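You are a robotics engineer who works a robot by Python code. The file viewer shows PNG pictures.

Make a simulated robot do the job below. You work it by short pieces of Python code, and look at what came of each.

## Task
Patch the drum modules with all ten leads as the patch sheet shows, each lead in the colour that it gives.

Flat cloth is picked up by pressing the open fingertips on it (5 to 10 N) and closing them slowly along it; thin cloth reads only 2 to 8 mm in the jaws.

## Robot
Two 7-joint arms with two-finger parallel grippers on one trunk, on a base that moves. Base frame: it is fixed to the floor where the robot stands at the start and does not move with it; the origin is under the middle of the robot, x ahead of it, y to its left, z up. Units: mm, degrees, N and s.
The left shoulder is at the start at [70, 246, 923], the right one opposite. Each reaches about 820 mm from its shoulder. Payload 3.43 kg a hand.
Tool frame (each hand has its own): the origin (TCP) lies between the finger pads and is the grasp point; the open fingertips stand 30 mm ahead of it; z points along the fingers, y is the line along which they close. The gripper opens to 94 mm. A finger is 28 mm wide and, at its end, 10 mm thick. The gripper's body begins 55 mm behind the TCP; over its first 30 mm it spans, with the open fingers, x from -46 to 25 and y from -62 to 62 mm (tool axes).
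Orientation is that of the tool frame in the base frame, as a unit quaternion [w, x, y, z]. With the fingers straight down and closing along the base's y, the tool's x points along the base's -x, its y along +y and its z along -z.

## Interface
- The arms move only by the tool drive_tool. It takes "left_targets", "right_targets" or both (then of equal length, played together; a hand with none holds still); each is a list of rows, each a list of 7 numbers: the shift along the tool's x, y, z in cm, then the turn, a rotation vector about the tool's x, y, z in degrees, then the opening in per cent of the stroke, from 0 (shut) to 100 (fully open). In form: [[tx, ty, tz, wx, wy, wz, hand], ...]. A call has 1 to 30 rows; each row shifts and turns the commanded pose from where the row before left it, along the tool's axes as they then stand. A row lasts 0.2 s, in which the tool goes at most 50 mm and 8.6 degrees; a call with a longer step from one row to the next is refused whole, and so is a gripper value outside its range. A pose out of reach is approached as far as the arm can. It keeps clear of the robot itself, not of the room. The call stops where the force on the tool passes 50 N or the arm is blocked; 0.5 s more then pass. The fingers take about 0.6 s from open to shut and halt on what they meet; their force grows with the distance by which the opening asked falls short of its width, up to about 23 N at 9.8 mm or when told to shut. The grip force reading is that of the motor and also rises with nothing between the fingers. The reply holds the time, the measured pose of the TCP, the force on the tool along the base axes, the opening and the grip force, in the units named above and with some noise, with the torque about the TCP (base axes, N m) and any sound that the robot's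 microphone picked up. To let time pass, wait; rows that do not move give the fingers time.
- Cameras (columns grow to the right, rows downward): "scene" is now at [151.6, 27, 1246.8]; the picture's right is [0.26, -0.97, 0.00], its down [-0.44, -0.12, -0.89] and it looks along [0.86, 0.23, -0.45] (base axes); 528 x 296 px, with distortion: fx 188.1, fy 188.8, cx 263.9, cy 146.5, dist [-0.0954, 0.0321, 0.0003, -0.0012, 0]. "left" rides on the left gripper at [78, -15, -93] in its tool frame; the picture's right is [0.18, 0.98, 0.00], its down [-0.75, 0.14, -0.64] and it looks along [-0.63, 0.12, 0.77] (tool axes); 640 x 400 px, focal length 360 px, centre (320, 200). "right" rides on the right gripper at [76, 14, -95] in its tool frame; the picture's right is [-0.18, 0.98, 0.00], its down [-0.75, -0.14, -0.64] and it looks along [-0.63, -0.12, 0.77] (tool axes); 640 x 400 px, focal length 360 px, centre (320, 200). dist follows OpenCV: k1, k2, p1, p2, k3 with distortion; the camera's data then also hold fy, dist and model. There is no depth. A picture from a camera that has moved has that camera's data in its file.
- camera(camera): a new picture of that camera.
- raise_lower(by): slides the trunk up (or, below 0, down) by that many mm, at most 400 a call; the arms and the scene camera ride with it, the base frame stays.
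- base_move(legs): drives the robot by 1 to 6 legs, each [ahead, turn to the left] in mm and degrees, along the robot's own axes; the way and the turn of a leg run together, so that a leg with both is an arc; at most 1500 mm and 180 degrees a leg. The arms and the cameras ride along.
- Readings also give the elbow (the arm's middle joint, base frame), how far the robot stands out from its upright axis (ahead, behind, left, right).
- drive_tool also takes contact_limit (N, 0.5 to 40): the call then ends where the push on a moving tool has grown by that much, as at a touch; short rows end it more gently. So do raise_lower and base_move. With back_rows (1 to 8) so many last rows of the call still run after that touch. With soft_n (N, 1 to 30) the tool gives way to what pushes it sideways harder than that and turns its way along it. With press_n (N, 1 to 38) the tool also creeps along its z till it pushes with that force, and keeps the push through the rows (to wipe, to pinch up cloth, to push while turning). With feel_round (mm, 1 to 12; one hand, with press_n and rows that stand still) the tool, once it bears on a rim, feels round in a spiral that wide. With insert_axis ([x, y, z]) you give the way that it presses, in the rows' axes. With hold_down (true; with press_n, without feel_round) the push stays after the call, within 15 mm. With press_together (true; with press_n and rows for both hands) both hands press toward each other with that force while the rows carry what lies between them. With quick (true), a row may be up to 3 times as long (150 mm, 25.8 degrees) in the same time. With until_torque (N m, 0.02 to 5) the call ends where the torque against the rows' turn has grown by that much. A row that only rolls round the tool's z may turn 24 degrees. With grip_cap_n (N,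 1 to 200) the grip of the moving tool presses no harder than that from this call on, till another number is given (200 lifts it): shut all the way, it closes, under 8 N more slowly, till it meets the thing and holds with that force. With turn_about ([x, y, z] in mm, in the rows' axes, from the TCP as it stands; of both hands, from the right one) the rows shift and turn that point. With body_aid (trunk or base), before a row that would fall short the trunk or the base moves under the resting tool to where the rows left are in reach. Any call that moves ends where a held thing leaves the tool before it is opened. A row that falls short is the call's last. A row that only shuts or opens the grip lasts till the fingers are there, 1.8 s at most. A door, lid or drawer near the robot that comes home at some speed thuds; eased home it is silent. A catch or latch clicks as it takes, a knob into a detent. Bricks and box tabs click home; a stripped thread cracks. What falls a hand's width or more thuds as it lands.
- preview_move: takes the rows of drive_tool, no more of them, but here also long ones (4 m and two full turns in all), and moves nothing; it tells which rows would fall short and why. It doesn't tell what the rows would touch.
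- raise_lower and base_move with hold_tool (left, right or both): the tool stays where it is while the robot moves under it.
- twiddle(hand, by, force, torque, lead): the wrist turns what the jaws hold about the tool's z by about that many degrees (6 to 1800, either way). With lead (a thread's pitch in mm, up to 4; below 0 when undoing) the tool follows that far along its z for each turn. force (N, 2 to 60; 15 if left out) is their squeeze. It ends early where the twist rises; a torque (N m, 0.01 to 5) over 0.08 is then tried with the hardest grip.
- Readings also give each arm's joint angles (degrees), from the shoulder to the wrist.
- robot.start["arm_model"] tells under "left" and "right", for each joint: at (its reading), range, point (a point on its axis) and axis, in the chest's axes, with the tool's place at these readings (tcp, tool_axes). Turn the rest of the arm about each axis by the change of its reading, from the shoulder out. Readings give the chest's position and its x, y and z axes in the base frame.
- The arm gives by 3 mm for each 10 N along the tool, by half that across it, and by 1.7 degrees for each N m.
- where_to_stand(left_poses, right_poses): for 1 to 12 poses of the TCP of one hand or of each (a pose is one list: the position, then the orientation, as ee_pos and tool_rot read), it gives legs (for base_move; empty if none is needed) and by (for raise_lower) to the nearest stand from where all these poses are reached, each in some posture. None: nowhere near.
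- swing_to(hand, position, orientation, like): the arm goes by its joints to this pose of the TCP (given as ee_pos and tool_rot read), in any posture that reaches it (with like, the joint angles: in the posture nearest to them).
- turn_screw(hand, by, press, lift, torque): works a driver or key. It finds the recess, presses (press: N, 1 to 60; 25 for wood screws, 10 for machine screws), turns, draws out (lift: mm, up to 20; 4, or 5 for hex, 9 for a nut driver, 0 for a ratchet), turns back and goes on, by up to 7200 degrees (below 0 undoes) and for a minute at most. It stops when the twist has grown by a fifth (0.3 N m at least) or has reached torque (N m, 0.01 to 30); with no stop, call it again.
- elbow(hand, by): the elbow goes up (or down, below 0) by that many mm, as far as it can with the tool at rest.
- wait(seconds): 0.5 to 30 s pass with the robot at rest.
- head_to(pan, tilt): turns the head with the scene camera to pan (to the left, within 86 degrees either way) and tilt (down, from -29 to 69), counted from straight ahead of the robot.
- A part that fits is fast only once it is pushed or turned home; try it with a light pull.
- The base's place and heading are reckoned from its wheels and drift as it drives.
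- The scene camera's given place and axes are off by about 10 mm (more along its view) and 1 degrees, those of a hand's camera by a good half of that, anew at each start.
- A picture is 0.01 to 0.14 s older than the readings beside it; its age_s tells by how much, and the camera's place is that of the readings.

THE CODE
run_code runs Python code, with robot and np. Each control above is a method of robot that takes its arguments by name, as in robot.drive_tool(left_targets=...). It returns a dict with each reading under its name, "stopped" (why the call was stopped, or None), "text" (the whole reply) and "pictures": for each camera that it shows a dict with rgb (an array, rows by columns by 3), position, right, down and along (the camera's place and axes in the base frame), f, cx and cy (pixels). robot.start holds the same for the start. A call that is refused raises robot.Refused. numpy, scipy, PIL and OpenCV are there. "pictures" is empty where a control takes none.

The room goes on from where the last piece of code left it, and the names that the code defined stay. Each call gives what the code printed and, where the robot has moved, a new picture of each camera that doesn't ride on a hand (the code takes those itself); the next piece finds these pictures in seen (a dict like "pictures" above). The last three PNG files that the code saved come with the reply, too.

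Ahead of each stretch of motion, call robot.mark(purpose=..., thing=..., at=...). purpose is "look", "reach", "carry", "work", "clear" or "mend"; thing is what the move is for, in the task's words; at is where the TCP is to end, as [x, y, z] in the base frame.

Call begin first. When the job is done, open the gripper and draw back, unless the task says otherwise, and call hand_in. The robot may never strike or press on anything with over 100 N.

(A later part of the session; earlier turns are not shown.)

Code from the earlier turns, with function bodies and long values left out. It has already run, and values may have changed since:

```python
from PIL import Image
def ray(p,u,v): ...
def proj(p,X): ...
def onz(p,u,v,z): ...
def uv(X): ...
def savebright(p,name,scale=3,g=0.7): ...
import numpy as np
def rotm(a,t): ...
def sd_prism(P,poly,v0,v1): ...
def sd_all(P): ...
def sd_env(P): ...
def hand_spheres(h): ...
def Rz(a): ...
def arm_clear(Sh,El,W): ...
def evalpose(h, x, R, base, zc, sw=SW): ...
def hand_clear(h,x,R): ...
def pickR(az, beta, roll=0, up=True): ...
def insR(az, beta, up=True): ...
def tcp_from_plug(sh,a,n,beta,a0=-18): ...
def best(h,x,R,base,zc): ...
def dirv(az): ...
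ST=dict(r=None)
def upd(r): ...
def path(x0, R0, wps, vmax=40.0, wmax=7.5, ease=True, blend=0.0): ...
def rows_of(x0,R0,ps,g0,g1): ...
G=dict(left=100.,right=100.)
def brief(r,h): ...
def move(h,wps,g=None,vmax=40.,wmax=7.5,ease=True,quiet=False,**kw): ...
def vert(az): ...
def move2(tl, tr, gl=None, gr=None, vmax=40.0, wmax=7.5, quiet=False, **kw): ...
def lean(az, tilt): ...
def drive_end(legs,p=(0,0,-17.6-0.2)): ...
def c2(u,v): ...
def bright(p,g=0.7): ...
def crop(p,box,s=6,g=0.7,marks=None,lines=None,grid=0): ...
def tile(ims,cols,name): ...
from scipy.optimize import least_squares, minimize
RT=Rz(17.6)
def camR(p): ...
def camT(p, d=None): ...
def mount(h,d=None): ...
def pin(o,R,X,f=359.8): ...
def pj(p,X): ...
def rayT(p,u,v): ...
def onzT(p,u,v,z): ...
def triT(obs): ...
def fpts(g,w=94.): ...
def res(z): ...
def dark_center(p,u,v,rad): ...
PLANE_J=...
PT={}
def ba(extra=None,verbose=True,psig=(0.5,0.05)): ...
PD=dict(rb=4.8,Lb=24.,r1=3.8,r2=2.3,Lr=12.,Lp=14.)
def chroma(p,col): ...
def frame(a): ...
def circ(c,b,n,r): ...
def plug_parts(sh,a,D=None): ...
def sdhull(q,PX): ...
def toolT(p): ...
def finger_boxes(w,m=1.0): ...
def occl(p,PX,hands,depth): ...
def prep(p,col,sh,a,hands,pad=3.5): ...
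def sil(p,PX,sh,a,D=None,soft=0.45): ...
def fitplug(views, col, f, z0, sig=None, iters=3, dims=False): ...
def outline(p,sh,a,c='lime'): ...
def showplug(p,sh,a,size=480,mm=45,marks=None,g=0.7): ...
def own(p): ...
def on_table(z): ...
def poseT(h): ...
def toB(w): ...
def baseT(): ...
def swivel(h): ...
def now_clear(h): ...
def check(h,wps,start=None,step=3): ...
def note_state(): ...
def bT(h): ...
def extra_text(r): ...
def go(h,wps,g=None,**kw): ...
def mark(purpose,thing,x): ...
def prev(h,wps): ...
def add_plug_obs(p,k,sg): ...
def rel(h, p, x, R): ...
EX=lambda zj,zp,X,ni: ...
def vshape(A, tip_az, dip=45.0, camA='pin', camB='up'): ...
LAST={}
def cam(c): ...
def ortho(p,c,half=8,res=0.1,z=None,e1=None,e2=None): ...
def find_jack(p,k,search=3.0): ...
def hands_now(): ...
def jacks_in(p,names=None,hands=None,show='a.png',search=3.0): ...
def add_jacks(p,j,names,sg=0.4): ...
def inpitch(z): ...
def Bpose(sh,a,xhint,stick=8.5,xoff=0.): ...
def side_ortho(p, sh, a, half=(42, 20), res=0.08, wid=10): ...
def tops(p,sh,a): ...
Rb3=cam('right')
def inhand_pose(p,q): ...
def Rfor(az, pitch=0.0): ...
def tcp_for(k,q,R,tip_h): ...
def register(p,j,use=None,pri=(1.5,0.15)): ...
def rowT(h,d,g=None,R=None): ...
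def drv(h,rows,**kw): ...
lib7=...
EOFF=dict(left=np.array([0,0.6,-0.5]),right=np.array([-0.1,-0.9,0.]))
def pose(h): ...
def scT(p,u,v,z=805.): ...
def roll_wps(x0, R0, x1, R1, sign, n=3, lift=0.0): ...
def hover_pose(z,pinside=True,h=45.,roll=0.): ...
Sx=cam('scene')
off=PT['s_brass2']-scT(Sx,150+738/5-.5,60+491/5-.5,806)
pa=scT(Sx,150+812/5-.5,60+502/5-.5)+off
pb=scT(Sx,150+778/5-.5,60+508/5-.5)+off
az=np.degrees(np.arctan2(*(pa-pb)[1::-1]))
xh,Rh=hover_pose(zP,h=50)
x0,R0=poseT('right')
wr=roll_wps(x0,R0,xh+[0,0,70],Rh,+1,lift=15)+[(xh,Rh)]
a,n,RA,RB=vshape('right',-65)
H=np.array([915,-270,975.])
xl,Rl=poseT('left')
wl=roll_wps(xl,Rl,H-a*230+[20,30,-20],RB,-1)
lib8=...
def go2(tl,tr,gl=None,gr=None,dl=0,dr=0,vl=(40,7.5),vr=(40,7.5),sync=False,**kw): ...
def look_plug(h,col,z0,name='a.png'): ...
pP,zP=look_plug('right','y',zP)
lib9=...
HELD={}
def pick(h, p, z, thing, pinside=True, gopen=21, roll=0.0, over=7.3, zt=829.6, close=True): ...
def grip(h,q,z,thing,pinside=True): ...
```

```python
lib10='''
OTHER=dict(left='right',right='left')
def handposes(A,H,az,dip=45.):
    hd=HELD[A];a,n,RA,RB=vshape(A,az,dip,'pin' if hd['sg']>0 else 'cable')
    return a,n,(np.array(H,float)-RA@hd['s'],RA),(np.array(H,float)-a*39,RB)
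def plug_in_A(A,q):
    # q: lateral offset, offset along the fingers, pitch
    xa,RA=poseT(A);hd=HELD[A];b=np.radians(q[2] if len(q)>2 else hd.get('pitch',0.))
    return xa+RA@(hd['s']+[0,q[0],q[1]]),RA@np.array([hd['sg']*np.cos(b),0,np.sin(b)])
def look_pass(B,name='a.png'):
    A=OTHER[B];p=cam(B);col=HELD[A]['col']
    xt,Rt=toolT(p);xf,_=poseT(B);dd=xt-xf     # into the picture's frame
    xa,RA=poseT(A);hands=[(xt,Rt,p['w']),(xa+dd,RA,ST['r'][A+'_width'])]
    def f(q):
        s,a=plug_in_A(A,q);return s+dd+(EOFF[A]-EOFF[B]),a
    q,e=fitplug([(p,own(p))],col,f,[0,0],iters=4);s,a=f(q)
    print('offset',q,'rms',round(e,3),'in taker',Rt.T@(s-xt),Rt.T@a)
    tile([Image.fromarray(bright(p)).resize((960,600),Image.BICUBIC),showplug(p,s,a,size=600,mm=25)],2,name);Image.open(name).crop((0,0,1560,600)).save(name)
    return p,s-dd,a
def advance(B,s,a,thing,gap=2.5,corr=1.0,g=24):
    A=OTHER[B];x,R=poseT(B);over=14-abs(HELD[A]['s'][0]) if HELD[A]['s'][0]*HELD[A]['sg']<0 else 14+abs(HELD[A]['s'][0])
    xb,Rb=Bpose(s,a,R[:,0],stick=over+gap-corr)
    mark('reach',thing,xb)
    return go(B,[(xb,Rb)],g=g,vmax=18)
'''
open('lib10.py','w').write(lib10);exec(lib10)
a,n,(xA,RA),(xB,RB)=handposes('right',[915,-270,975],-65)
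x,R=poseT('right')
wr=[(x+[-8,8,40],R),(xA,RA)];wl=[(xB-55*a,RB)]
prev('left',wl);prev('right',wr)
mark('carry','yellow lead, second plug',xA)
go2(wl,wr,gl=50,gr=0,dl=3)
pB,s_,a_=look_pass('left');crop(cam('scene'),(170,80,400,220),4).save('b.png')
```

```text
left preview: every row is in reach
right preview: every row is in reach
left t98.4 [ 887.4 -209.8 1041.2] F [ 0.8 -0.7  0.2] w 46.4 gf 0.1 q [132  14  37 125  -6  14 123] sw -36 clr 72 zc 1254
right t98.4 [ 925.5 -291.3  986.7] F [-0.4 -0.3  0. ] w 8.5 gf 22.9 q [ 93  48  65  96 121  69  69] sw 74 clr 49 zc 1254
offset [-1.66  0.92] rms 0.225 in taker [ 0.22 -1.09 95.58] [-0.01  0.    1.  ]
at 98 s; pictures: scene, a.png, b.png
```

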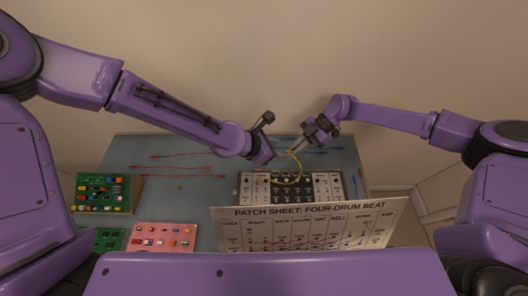

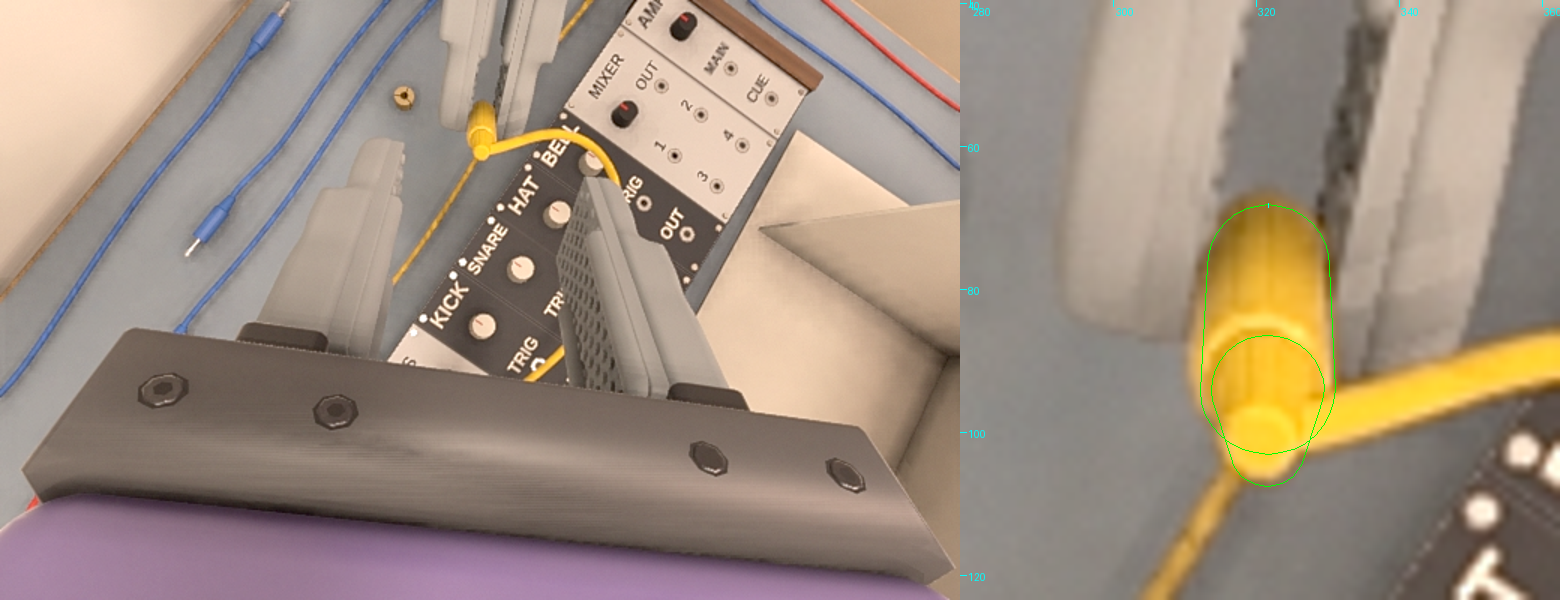

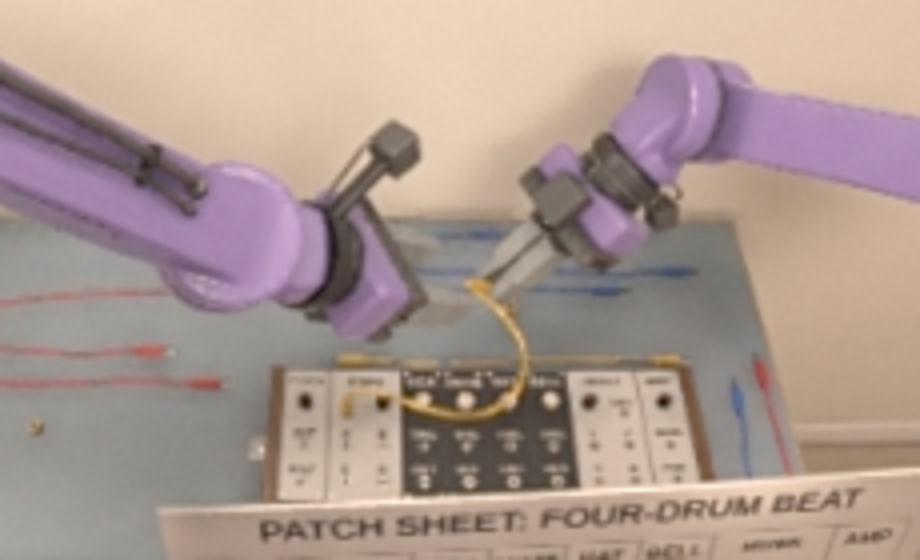

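```python
a,n,(xA,RA),(xB,RB)=handposes('right',[925,-245,1098],-65)
wr=[(xA,RA)];wl=[(xB-55*a,RB)]
prev('left',wl);prev('right',wr)
mark('carry','yellow lead, second plug',xA)
go2(wl,wr,gl=55,gr=0)
pB,s_,a_=look_pass('left');crop(cam('scene'),(170,60,400,220),4).save('b.png')
```

```text
left preview: every row is in reach
right preview: every row is in reach
left t100.4 [ 896.4 -184.4 1165.3] F [ 0.1 -0.3  0.1] w 51.6 gf 0.0 q [155  20  36 127   8  -9 131] sw -30 clr 132 zc 1254
right t100.4 [ 933.4 -264.5 1112.1] F [-0.3 -0.3  0. ] w 8.5 gf 23.4 q [106  47  69  98 122  78  77] sw 76 clr 71 zc 1254
offset [0.31 0.06] rms 0.12 in taker [ 0.71  1.04 93.78] [ 0.01 -0.01  1.  ]
at 100 s; pictures: scene, a.png, b.png
```

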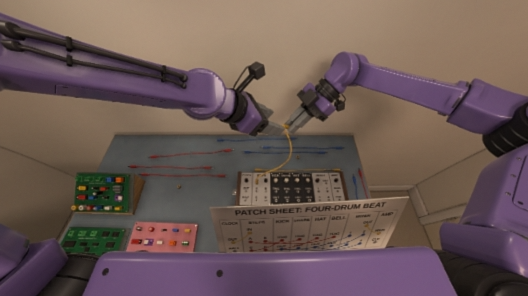

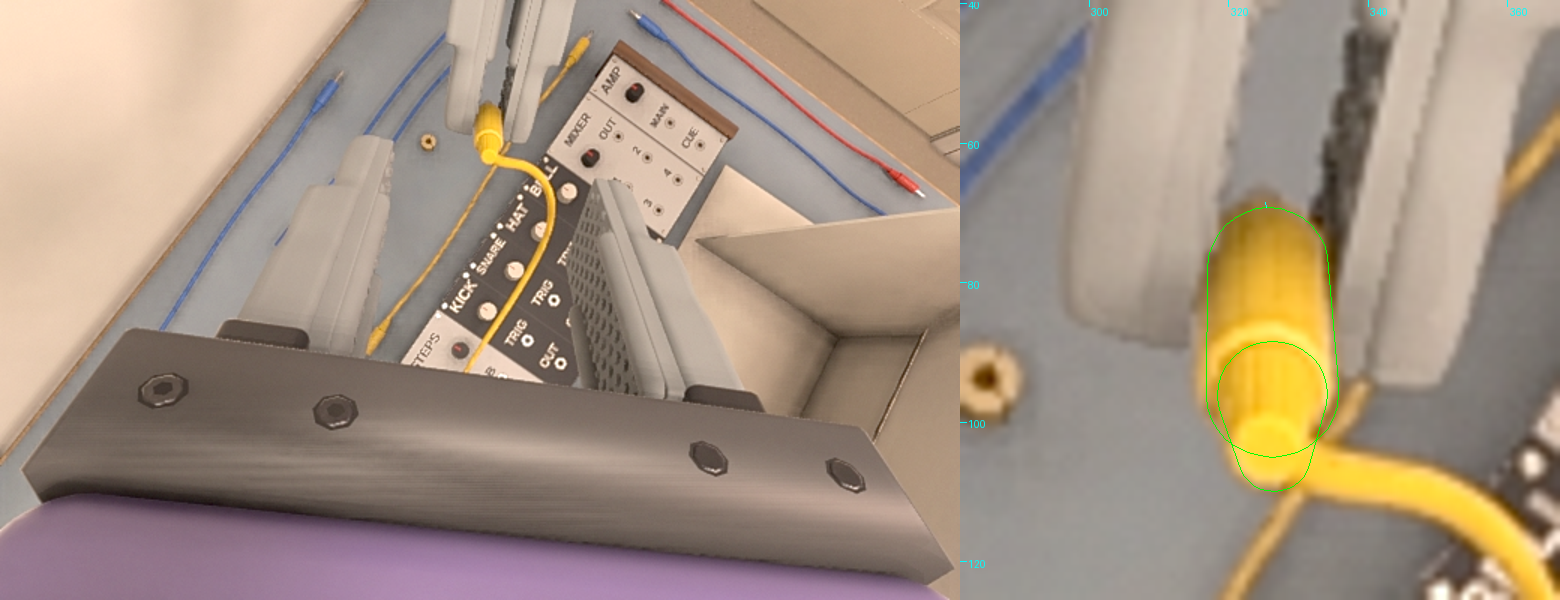

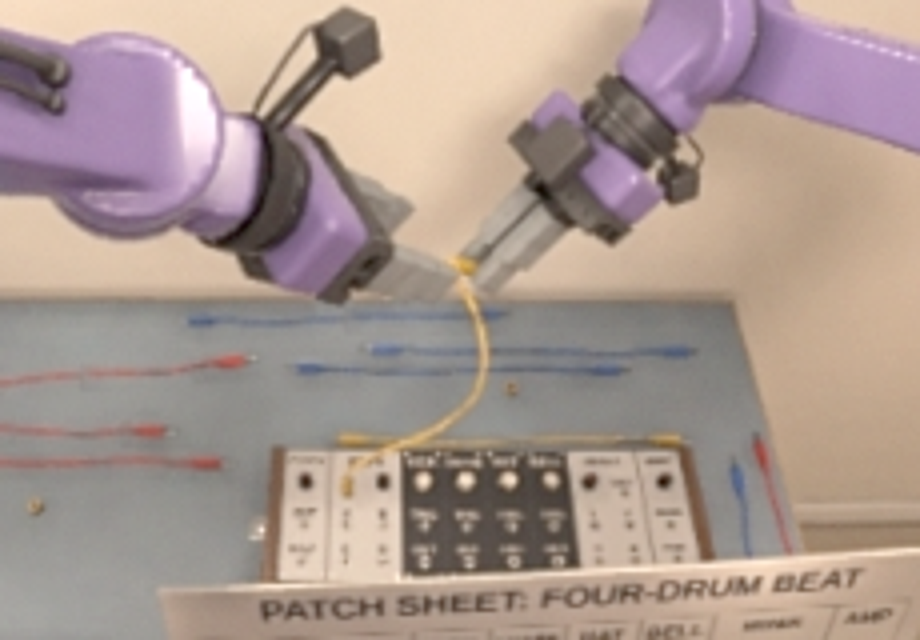

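```python
Sx=cam('scene')
def sray(p,u,v):
    o,d=ray(p,u,v);return RT.T@o,RT.T@d
def dens(pts,n=200):
    pts=np.array(pts,float);c=np.r_[0,np.cumsum(np.linalg.norm(np.diff(pts,axis=0),axis=1))];t=np.linspace(0,c[-1],n);return np.stack([np.interp(t,c,pts[:,k]) for k in range(2)],1)
def cable3d(p,ppx,Sx,spx,off=(0,0)):
    SR=[sray(Sx,u+off[0],v+off[1]) for u,v in dens(spx)];out=[]
    for u,v in ppx:
        o,d=rayT(p,u,v);b=None
        for o2,d2 in SR:
            n=np.cross(d,d2);dist=abs((o2-o)@n)/np.linalg.norm(n);t=np.cross(o2-o,d2)@n/(n@n)
            if b is None or dist<b[0]: b=(dist,o+t*d)
        out.append(b)
    return out
E=s_-34*a_;print(E,proj(Sx,RT@E),proj(Sx,RT@(PT['IN']+[0,0,17])),(170+464/4-.5,60+270/4-.5),(170+347/4-.5,60+487/4-.5))
ppx=[(u/1.5-.5,v/1.5-.5) for u,v in [(500,159),(515,162),(528,167),(538,174),(546,185),(550,197),(551,220),(540,257),(517,298),(492,338),(470,370)]]
spx=[(170+u/4-.5,60+v/4-.5) for u,v in [(463,270),(466,285),(473,305),(483,335),(485,360),(478,390),(455,415),(420,438),(385,453),(352,470)]]
off=proj(Sx,RT@E)[0]-np.array(spx[0]);print(off)
xb,Rb=poseT('left')
for dist,X in cable3d(pB,ppx,Sx,spx,off): print(round(dist,1),X,Rb.T@(X-E))
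pA=cam('right');savebright(pA,'a.png',1.5)
```

```text
[ 913.03 -223.68 1123.35] [[282.06 126.05]] [[256.23 181.85]] (285.5, 127.0) (256.25, 181.25)
[-3.19 -0.95]
0.9 [ 910.3  -223.97 1127.52] [ 2.3   2.62 -3.57]
1.2 [ 905.79 -223.5  1133.49] [ 4.85  6.55 -9.42]
0.8 [ 901.73 -222.53 1138.32] [  6.4    9.84 -14.66]
0.1 [ 898.23 -221.53 1140.65] [  6.36  12.61 -17.99]
0.0 [ 894.03 -224.36 1130.36] [ -0.38  17.55 -10.13]
0.0 [ 888.28 -236.62 1092.77] [-20.84  27.71  22.64]
0.1 [ 879.44 -242.93 1054.37] [-46.63  38.15  51.26]
0.1 [ 870.42 -235.53 1019.47] [-78.76  42.99  68.55]
0.1 [ 865.23 -216.66  989.1 ] [-113.85   39.51   76.39]
0.5 [ 861.6  -192.44  962.36] [-149.33   32.39   78.69]
0.3 [ 859.94 -169.44  942.46] [-178.6    24.04   77.51]
at 100 s; pictures: a.png
```

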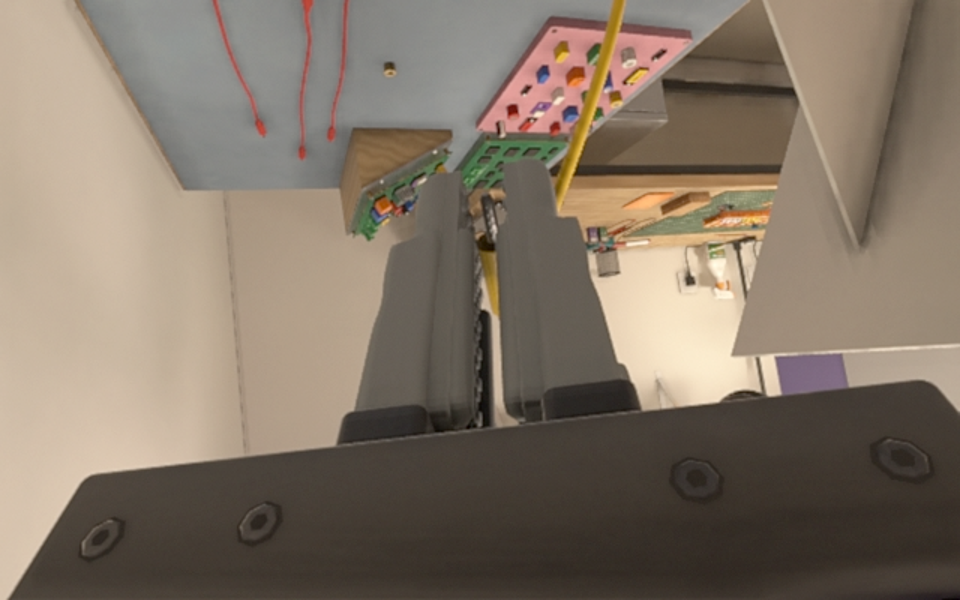

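```python
x,R=poseT('left');over=14+HELD['right']['s'][0]
xb,Rb=Bpose(s_,a_,(R@Rz(-25))[:,0],stick=over+2.5-1.0)
prev('left',[(xb,Rb)])
mark('reach','yellow lead, second plug',xb)
go('left',[(xb,Rb)],g=42,vmax=18)
pB,s2,a2=look_pass('left')
```

```text
left preview: every row is in reach
left t101.9 [ 913.3 -220.9 1127.1] F [-0.2  0.3  0.1] w 39.6 gf 0.1 q [146  13  39 122  19  -1 141] sw -30 clr 131 zc 1254
offset [-0.52 -0.64] rms 0.186 in taker [-0.74  0.44 38.49] [-0.01  0.    1.  ]
at 102 s; pictures: scene, a.png
```

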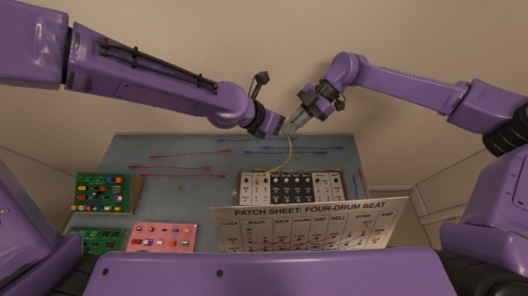

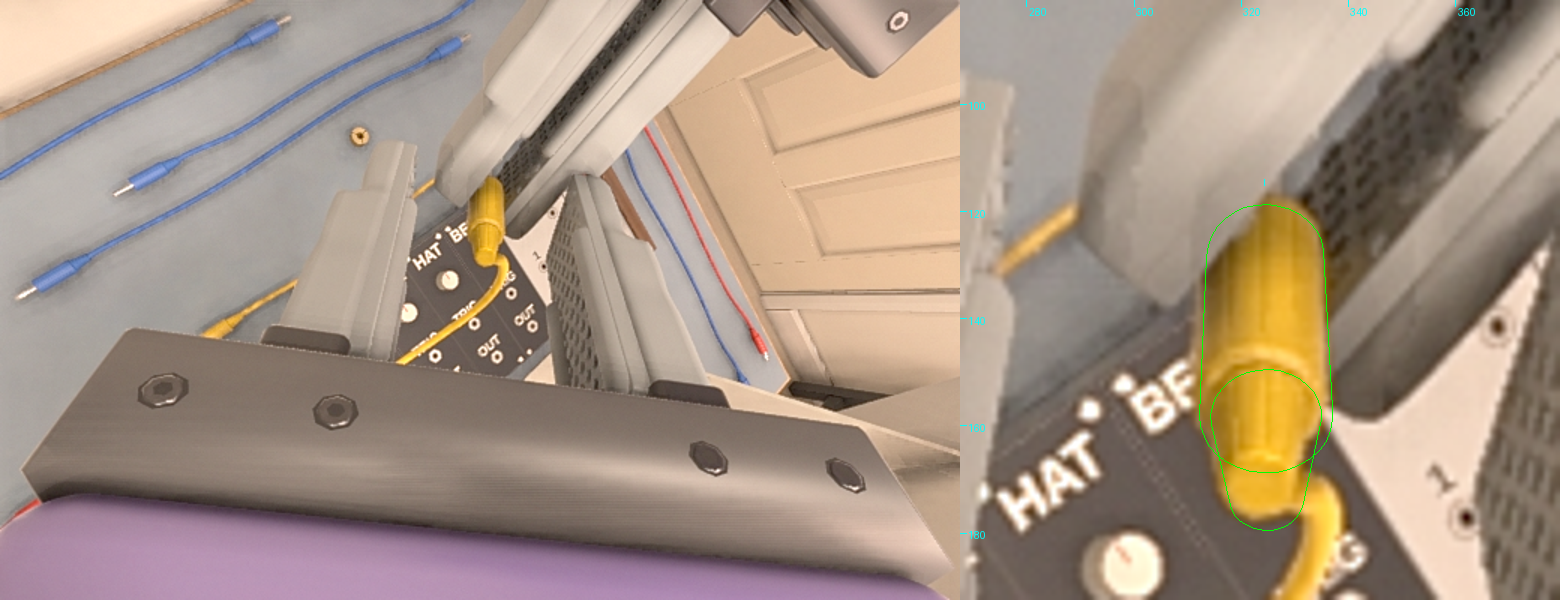

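```python
lib11='''
def swap(B,thing,s=None,away=60.,side=15.):
    A=OTHER[B];x,R=poseT(B);dy=0. if s is None else float((R.T@(s-x))[1])
    r=drv(B,[[0,dy/10,0,0,0,0,16],[0,0,0,0,0,0,0]])
    if not 7.3<r[B+'_width']<10: print('GRIP WIDTH ODD');return None
    x,R=poseT(A);xo=x-R[:,2]*away+R[:,0]*side*HELD[A]['sg']
    mark('clear',thing,xo)
    drv(A,[[0,0,0,0,0,0,26]]+rows_of(x,R,path(x,R,[(xo,R)],30),26,32));bT(B)
    HELD[B]=dict(col=HELD[A]['col']);del HELD[A]
    return cam(A),cam(B)
def rim_rows(p,col):
    # front top row of the body and centre column, from the colour edge
    c=chroma(p,col);xt,Rt=toolT(p);u0=int(round(pj(p,xt+Rt@[0,0,41.])[0,0]))
    prof=c[95:140,u0-2:u0+3].mean(1);hi=np.median(prof[-14:]);lo=np.median(prof[:6]);t=lo+0.45*(hi-lo)
    i=len(prof)-8
    while i>0 and prof[i]>t: i-=1
    return 95+i+(t-prof[i])/(prof[i+1]-prof[i]+1e-9),u0
def show_inhand(pA,pB,q,name='a.png'):
    s,a=inhand_pose(pB,q);x,R=toolT(pB);d=EOFF[pB['c']]-EOFF[pA['c']]
    f=pj(pA,np.array([[14,-9,30],[14,9,30],[-14,-9,30],[-14,9,30.]])@R.T+x+d);t=tops(pB,s,a);u0=pj(pB,s)[0,0]
    print('A finger marks',f.tolist(),'A shoulder',pj(pA,s+d)[0],'B rims',t)
    c=pj(pA,s+d)[0].astype(int)
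    tile([crop(pA,(c[0]-40,c[1]-35,c[0]+40,c[1]+45),9,grid=10,marks=f,lines=outline(pA,s+d,a)),crop(pB,(286,102,366,182),9,grid=10,marks=[(u0,v) for v in t])],2,name)
'''
open('lib11.py','w').write(lib11);exec(lib11)
pA,pB=swap('left','yellow lead, second plug',s2)
print(rim_rows(pB,'y'),rim_rows(Rb3,'y'))
show_inhand(pA,pB,[0,40,0])
```

```text
left t102.8 [ 912.8 -220.9 1126.8] F [0.8 2.2 0.5] w 9.0 gf 23.0 q [146  13  39 122  19  -1 141] sw -30 clr 129 zc 1254
right t104.5 [ 958.4 -311.6 1142.3] F [0.8 0.1 0.6] w 30.1 gf 0.2 q [109  49  69  92 121  90  69] sw 76 clr 47 zc 1254
left t104.5 [ 912.8 -221.1 1126.6] F [-0.8 -0.5  0.5] w 9.0 gf 22.7 q [146  13  39 122  19  -1 141] sw -30 clr 130 zc 1254
(np.float64(116.28907221546407), 324) (np.float64(118.39154436540682), 326)
A finger marks [[314.56718826133226, 156.69193797567732], [345.32129547341367, 159.72568215879184], [334.48349388187523, 129.75183905731313], [363.27914741955897, 131.4985900394613]] A shoulder [336.71 127.94] B rims [109.32 115.65 146.43 164.54]
at 104 s; pictures: scene, a.png
```

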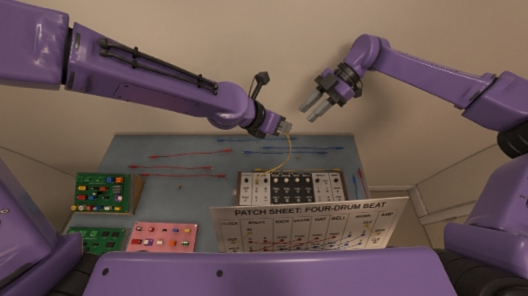

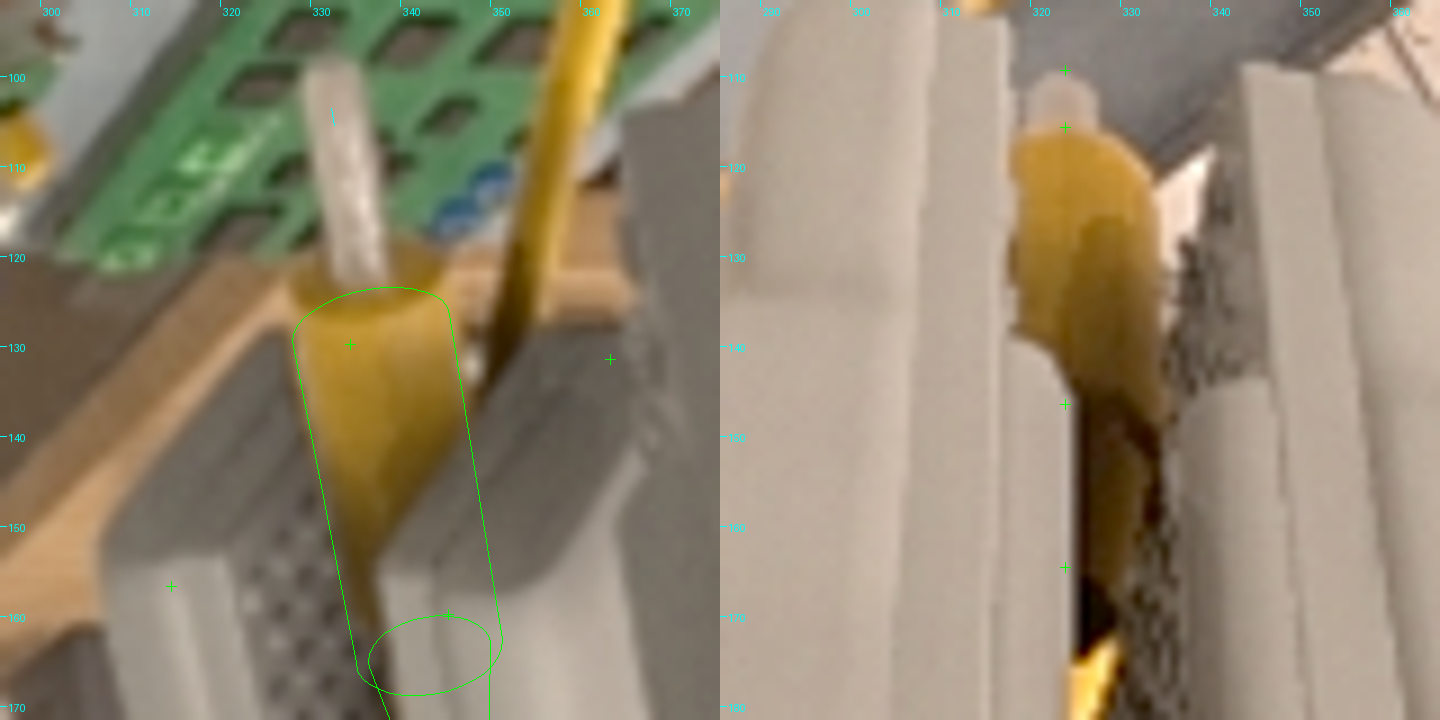

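```python
lib12='''
def solve_inhand(pA,pB,front,sh_px,edge_dv,pitch=0.):
    # front: row of the body's front top in B's picture; sh_px: row of the shoulder's centre in A's; edge_dv: seen minus predicted row of B's fingertip edges in A's
    d=EOFF[pB['c']]-EOFF[pA['c']]
    def f(z):
        s,a=inhand_pose(pB,[z[0],z[1],pitch]);return [tops(pB,s,a)[1]-front,pj(pA,s+d)[0,1]+edge_dv-sh_px]
    z=least_squares(f,[0,40]).x;return [float(z[0]),float(z[1]),pitch]
def look_jack(h,k,q,name='a.png',skip=(),dy=0.):
    p=cam(h);j=jacks_in(p,names=[n for n in PLANE_J if n not in FILLED and n not in skip],show='j.png',search=3.5)
    print({n:(np.round(v[0]-PT[n],1)[:2].tolist(),round(v[1],2)) for n,v in j.items()})
    good=[n for n in j if j[n][1]>0.35]
    # the aimed jack may show between the fingers
    X,sc,_,_=find_jack(p,k,3.5);print('aim',k,np.round(X-PT[k],1)[:2],round(sc,2))
    if k not in good and sc>0.55: j[k]=(X,sc);good.append(k)
    if len(good)>=3:
        D=np.array([j[n][0]-PT[n] for n in good]);m=np.median(D,0);good=[n for n,dd in zip(good,D) if np.linalg.norm(dd-m)<0.9]
    fx,e,rms=register(p,j,use=good)
    s,a=inhand_pose(p,q);s=s+toolT(p)[1][:,1]*dy;tip=fx(s+a*PD['Lp'])-PT[k]
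    print('used',good,'e',e,'rms',round(rms,2),'tip-jack',tip,'axis',a,'front row',round(rim_rows(p,HELD[h]['col'])[0],1),'model',np.round(tops(p,s,a),1))
    o,R=camT(p);Y=PT[k]+(PT[k]-fx(PT[k]))
    tile([Image.fromarray(bright(p)).resize((960,600),Image.BICUBIC),crop(p,(288,80,363,155),8,grid=10,marks=[(*pj(p,Y)[0],'red'),(*pj(p,s+a*13.6)[0],'lime')])],2,name);Image.open(name).crop((0,0,1560,600)).save(name)
    import os
    if os.path.exists('j.png'): os.remove('j.png')
    return p,tip,j
FILLED=set(['IN'])
'''
open('lib12.py','w').write(lib12);exec(lib12)
q=solve_inhand(pA,pB,116.2,122.3,-3.3,-0.5);print(q)
Ri=Rfor(215,q[2]);xh=tcp_for('CLK',q,Ri,9)
x,R=poseT('left')
wl=[(np.array([905,-165,1135.]),lean(275,20)),(np.array([900,-115,1125.]),vert(215)),(np.array([880,-98,1035.]),Ri),(xh+[8,0,35],Ri),(xh,Ri)]
a,n,RA,RB=vshape('left',80)
xr,Rr_=poseT('right')
wr=roll_wps(xr,Rr_,np.array([930,-340,1170.]),RB,-1,n=4)
check('left',wl,step=4);check('right',wr,step=8);prev('left',wl);prev('right',wr)
```

```text
[-0.7757139062638201, 40.97690711338397, -0.5]
0 [ 912. -217. 1127.] hand 113 swivel ik (-120, 12) clear (-120, 12) maxc 134
4 [ 908. -184. 1132.] hand 125 swivel ik (-120, 12) clear (-120, 12) maxc 152
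8 [ 904. -155. 1133.] hand 140 swivel ik (-120, 12) clear (-120, 12) maxc 152
12 [ 902. -131. 1128.] hand 140 swivel ik (-120, 12) clear (-120, 12) maxc 152
16 [ 889. -105. 1074.] hand 99 swivel ik (-120, 12) clear (-120, 12) maxc 152
20 [ 828. -105.  929.] hand 29 swivel ik (-120, 0) clear (-120, 0) maxc 64
21 [ 824. -105.  910.] hand 23 swivel ik (-120, -6) clear (-120, -6) maxc 59
0 [ 958. -312. 1143.] hand 45 swivel ik (-30, 120) clear (-30, 114) maxc 52
8 [ 947. -323. 1154.] hand 54 swivel ik (-30, 120) clear (-30, 120) maxc 93
16 [ 936. -334. 1164.] hand 95 swivel ik (-24, 114) clear (-24, 114) maxc 109
21 [ 930. -340. 1170.] hand 134 swivel ik (-24, 114) clear (-24, 114) maxc 109
left preview: every row is in reach
right preview: every row is in reach
at 104 s; pictures: scene
```

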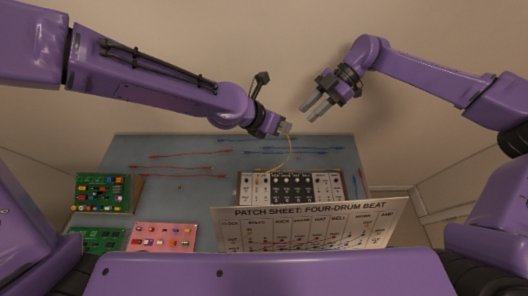

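```python
mark('carry','yellow lead to CLOCK OUT',xh)
go2(wl[:3],wr,gl=0,gr=45,dr=2)
savebright(cam('left'),'a.png',1.5);crop(cam('scene'),(170,80,400,220),5).save('b.png');savebright(cam('right'),'c.png',1.5)
```

```text
left t109.6 [ 880.2  -98.9 1034.5] F [0.5 0.9 0.5] w 9.0 gf 23.0 q [142   6  33 116 -26 -46 103] sw -24 clr 136 zc 1254
right t109.6 [ 928.3 -338.5 1172.2] F [-0.4 -0.2  0.4] w 41.8 gf 0.0 q [105  73  82 118 107  68 -61] sw 89 clr 91 zc 1254
at 110 s; pictures: scene, a.png, b.png, c.png
```

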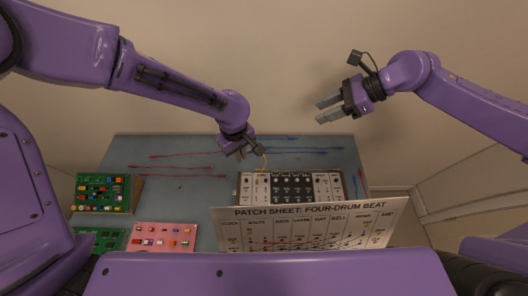

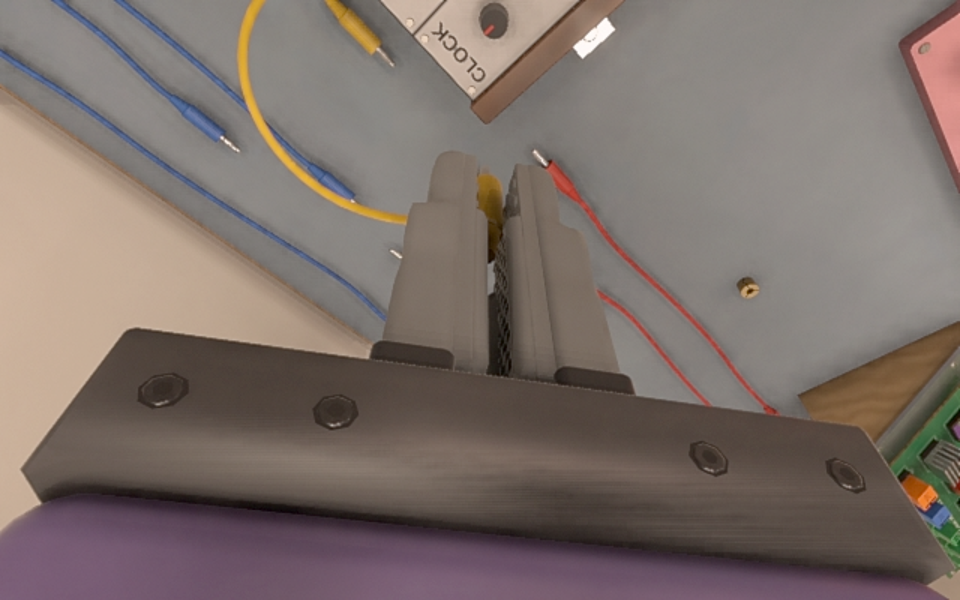

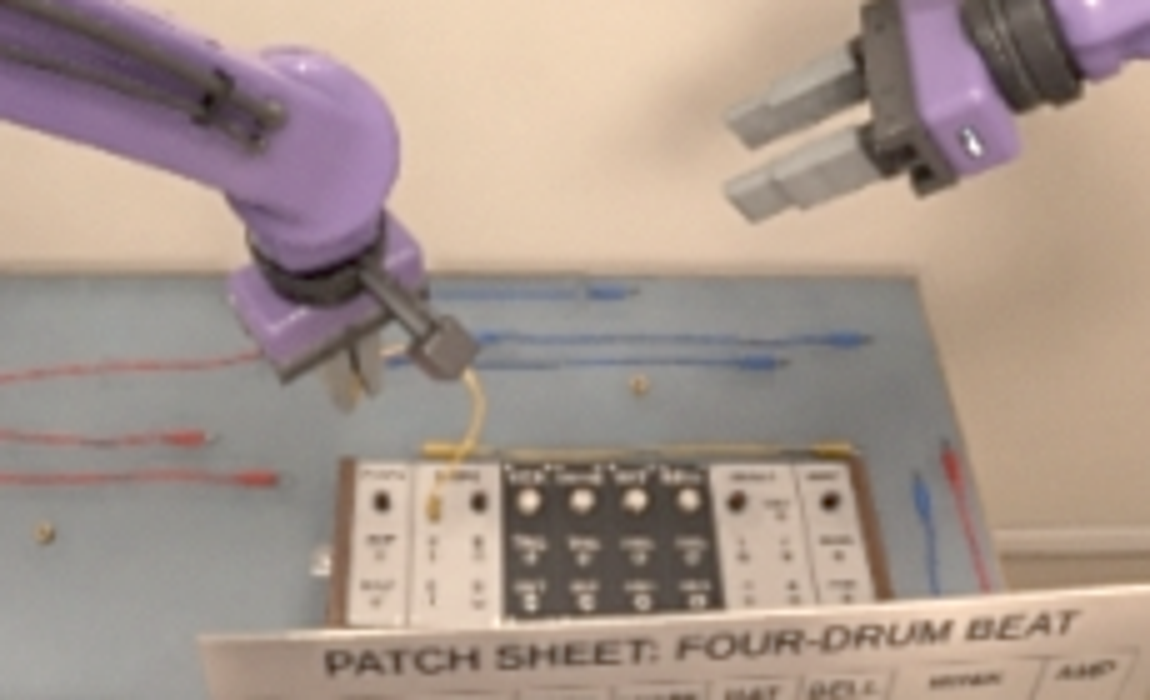

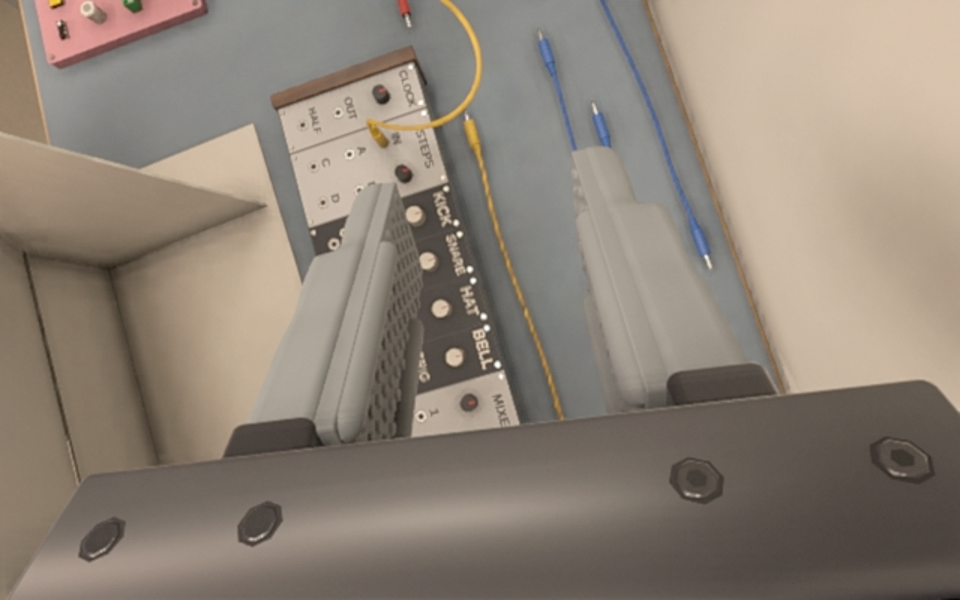

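```python
go('left',wl[3:],vmax=32)
pJ,tip,j=look_jack('left','CLK',q)
crop(cam('right'),(130,0,400,200),4).save('b.png')
```

```text
left t111.4 [ 823.2 -104.   910.1] F [-0.2 -0.4 -0.4] w 9.0 gf 23.4 q [131 -13  25 119 -38 -18 107] sw -12 clr 62 zc 1254
{'HALF': ([0.3, -1.8], 0.42), 'A': ([0.3, -1.3], 0.74)}
aim CLK [ 0.  -0.9] 0.62
used ['HALF', 'A', 'CLK'] e [-0.32  1.3   0.42  0.04  0.04 -0.16] rms 0.51 tip-jack [-0.32  1.77 10.94] axis [-0.  0. -1.] front row 115.6 model [110.1 116.2 146.3 164.1]
at 111 s; pictures: scene, a.png, b.png
```

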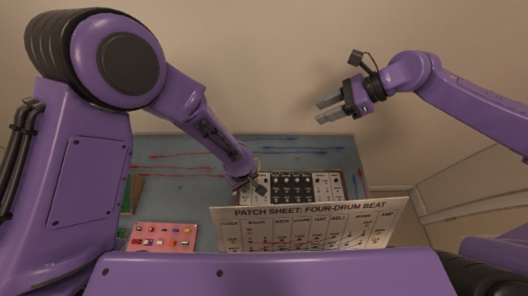

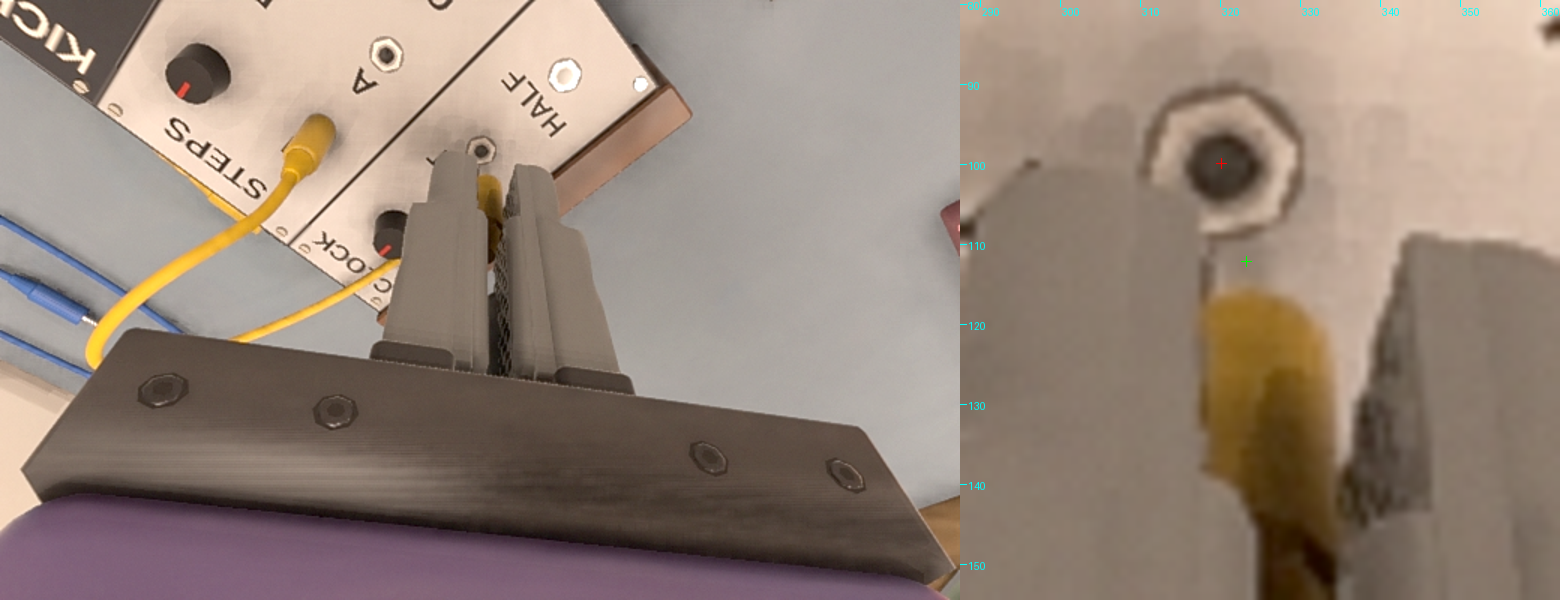

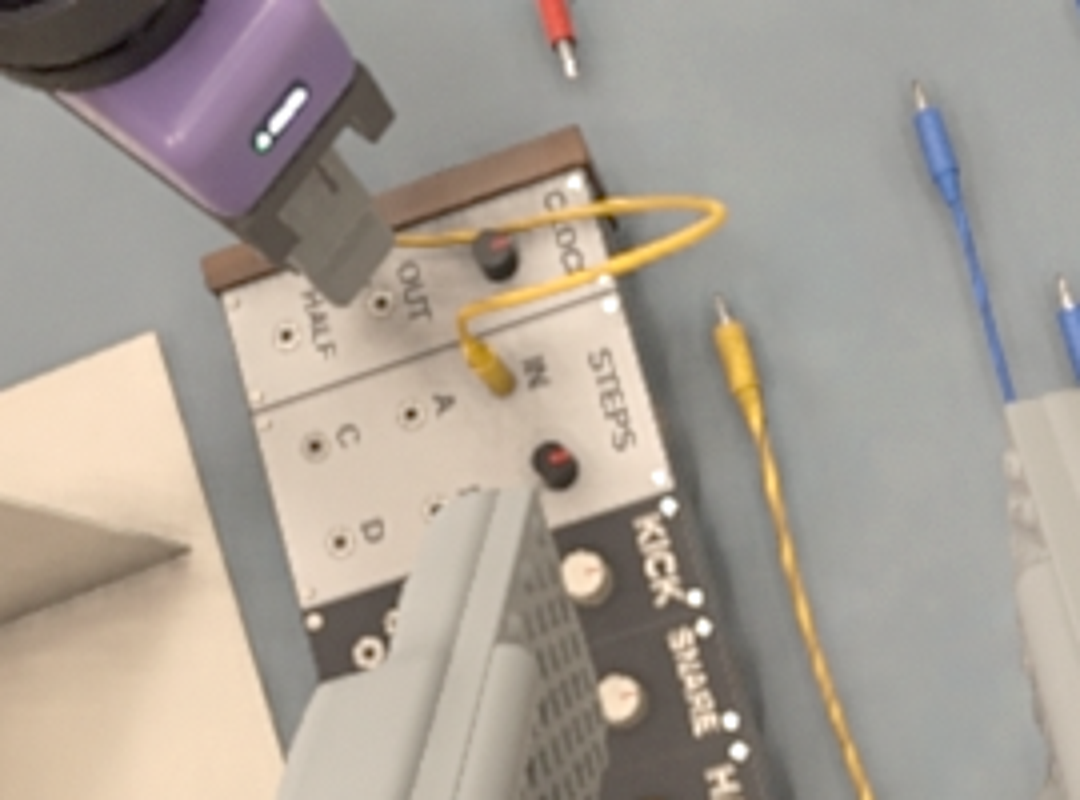

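```python
lib13='''
def Fof(h):
    r=ST['r'];return RT.T@np.array(r.get(h+'_mean force',r[h+'_force']))
def depth_now(h,k,q,skip=()):
    p=cam(h);j=jacks_in(p,names=[n for n in PLANE_J if n not in FILLED and n!=k and n not in skip],show=None,search=3.5)
    good=[n for n in j if j[n][1]>0.45]
    if len(good)>=3:
        D=np.array([j[n][0]-PT[n] for n in good]);m=np.median(D,0);good=[n for n,dd in zip(good,D) if np.linalg.norm(dd-m)<0.9]
    s,a=inhand_pose(p,q);t=s+a*PD['Lp']
    if good: t=register(p,j,use=good)[0](t)
    print('  tip-jack',t-PT[k],good,'front row',round(rim_rows(p,HELD[h]['col'])[0],1));return p,t-PT[k]
def enter(h,k,q,tip,thing,d1=2.2):
    R=poseT(h)[1];mark('work',thing,tcp_for(k,q,R,-14))
    H_=tip[2]
    rows=[rowT(h,[-tip[0],-tip[1],-(H_-3)*0.55],R=R),rowT(h,[0,0,-(H_-3)*0.45],R=R),rowT(h,[0,0,-2],R=R),rowT(h,[0,0,-1-d1/2],R=R),rowT(h,[0,0,-d1/2],R=R),rowT(h,[0,0,0],R=R),rowT(h,[0,0,0],R=R)]
    drv(h,rows);F=Fof(h);print('  mean F',F)
    p,t=depth_now(h,k,q);return p,t,F
def home(h,k,q,d1=2.2,extra=3.4):
    R=poseT(h)[1];D=PD['Lp']-d1+extra
    r=drv(h,[rowT(h,[0,0,-D*f],R=R) for f in (0.15,0.22,0.22,0.18,0.13,0.10)]+[rowT(h,[0,0,0],R=R)]*2);print('  mean F',Fof(h))
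    p,t=depth_now(h,k,q);return p,t,'snap' in r['text']
def plug_in(h,k,q,tip,thing):
    p,t,F=enter(h,k,q,tip,thing);ims=[crop(p,(288,85,363,160),7,grid=10)];ok=False
    if F[2]<3.3 and t[2]<-0.5:
        p,t,ok=home(h,k,q);ims.append(crop(p,(288,85,363,160),7,grid=10))
    tile(ims,2,'a.png');print('SNAP' if ok else 'not home');return ok
'''
open('lib13.py','w').write(lib13);exec(lib13)
ok=plug_in('left','CLK',q,np.array([-0.15,1.45,10.9]),'yellow lead into CLOCK OUT')
```

```text
left t112.9 [ 823.5 -105.5  899. ] F [-0.1  0.1  0.1] w 9.0 gf 23.2 q [129 -15  24 118 -38 -17 107] sw -11 clr 61 zc 1254
  mean F [-0.15 -0.1   1.2 ]
  tip-jack [-0.88 -0.26 -0.17] ['A'] front row 115.7
not home
at 113 s; pictures: scene, a.png
```

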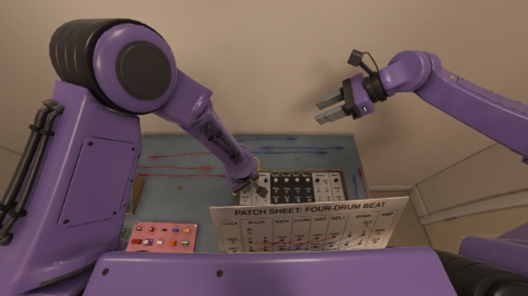

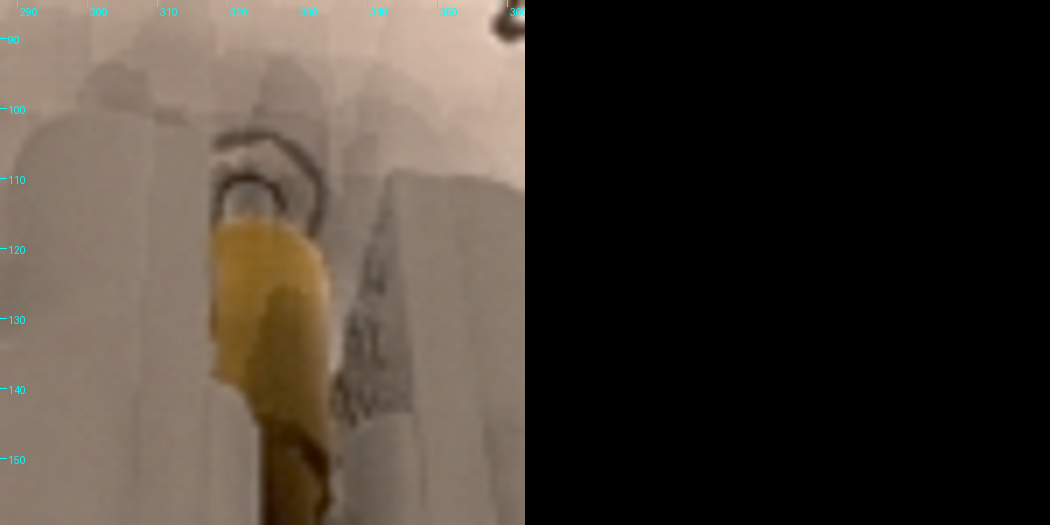

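```python
p,t,ok=home('left','CLK',q,d1=1.6);print(ok)
crop(p,(288,85,363,160),7,grid=10).save('a.png')
```

```text
left t114.6 [ 823.6 -105.9  887.4] F [ 2.  -0.9 17.4] w 9.0 gf 23.0 q [127 -17  23 117 -38 -14 107] sw -10 clr 60 zc 1253
   >> None ['heard: snap']
  mean F [ 2.02 -0.32 16.85]
  tip-jack [ -0.5   -0.09 -13.08] ['A'] front row 116.2
True
at 115 s; pictures: scene, a.png
```

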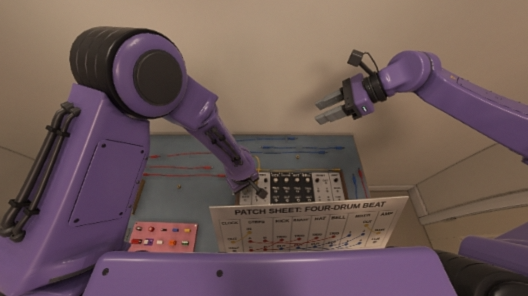

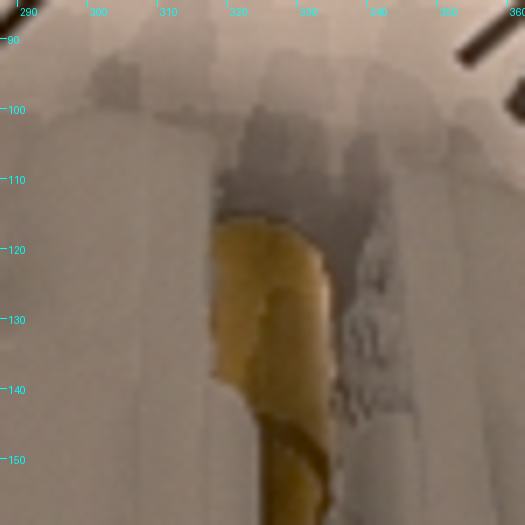

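```python
lib14='''
def release(h,k,thing,wps=(),g=32,gopen=20,up=55.,run=True):
    x,R=poseT(h);F=max(0.,float(Fof(h)[2]));d=min(F*0.28,5.)
    rows=[rowT(h,[0,0,d],R=R),[0,0,0,0,0,0,gopen]]
    w=[(x+[0,0,up],R)]+list(wps);mark('clear',thing,w[-1][0])
    rows+=rows_of(x,R,path(x,R,w,34),gopen,g)
    FILLED.add(k);HELD.pop(h,None)
    for i in range(0,len(rows),30): r=drv(h,rows[i:i+30])
    return r
def overview(name='b.png',box=(170,90,400,220),s=5):
    p=cam('scene');crop(p,box,s,grid=20).save(name);return p
'''
open('lib14.py','w').write(lib14);exec(lib14)
x,R=poseT('left')
release('left','CLK','yellow lead',[(np.array([865,-85,1020.]),vert(175))],up=70)
pL=cam('left');pR=cam('right');savebright(pL,'a.png',1.5);Sx=overview();crop(pR,(130,0,400,200),4,grid=20).save('c.png')
```

```text
left t117.6 [ 865.2  -84.8 1017.9] F [ 0.1 -0.   0. ] w 29.7 gf 0.1 q [137  14  36 120 -41 -49  75] sw -33 clr 115 zc 1253
at 118 s; pictures: scene, a.png, b.png, c.png
```

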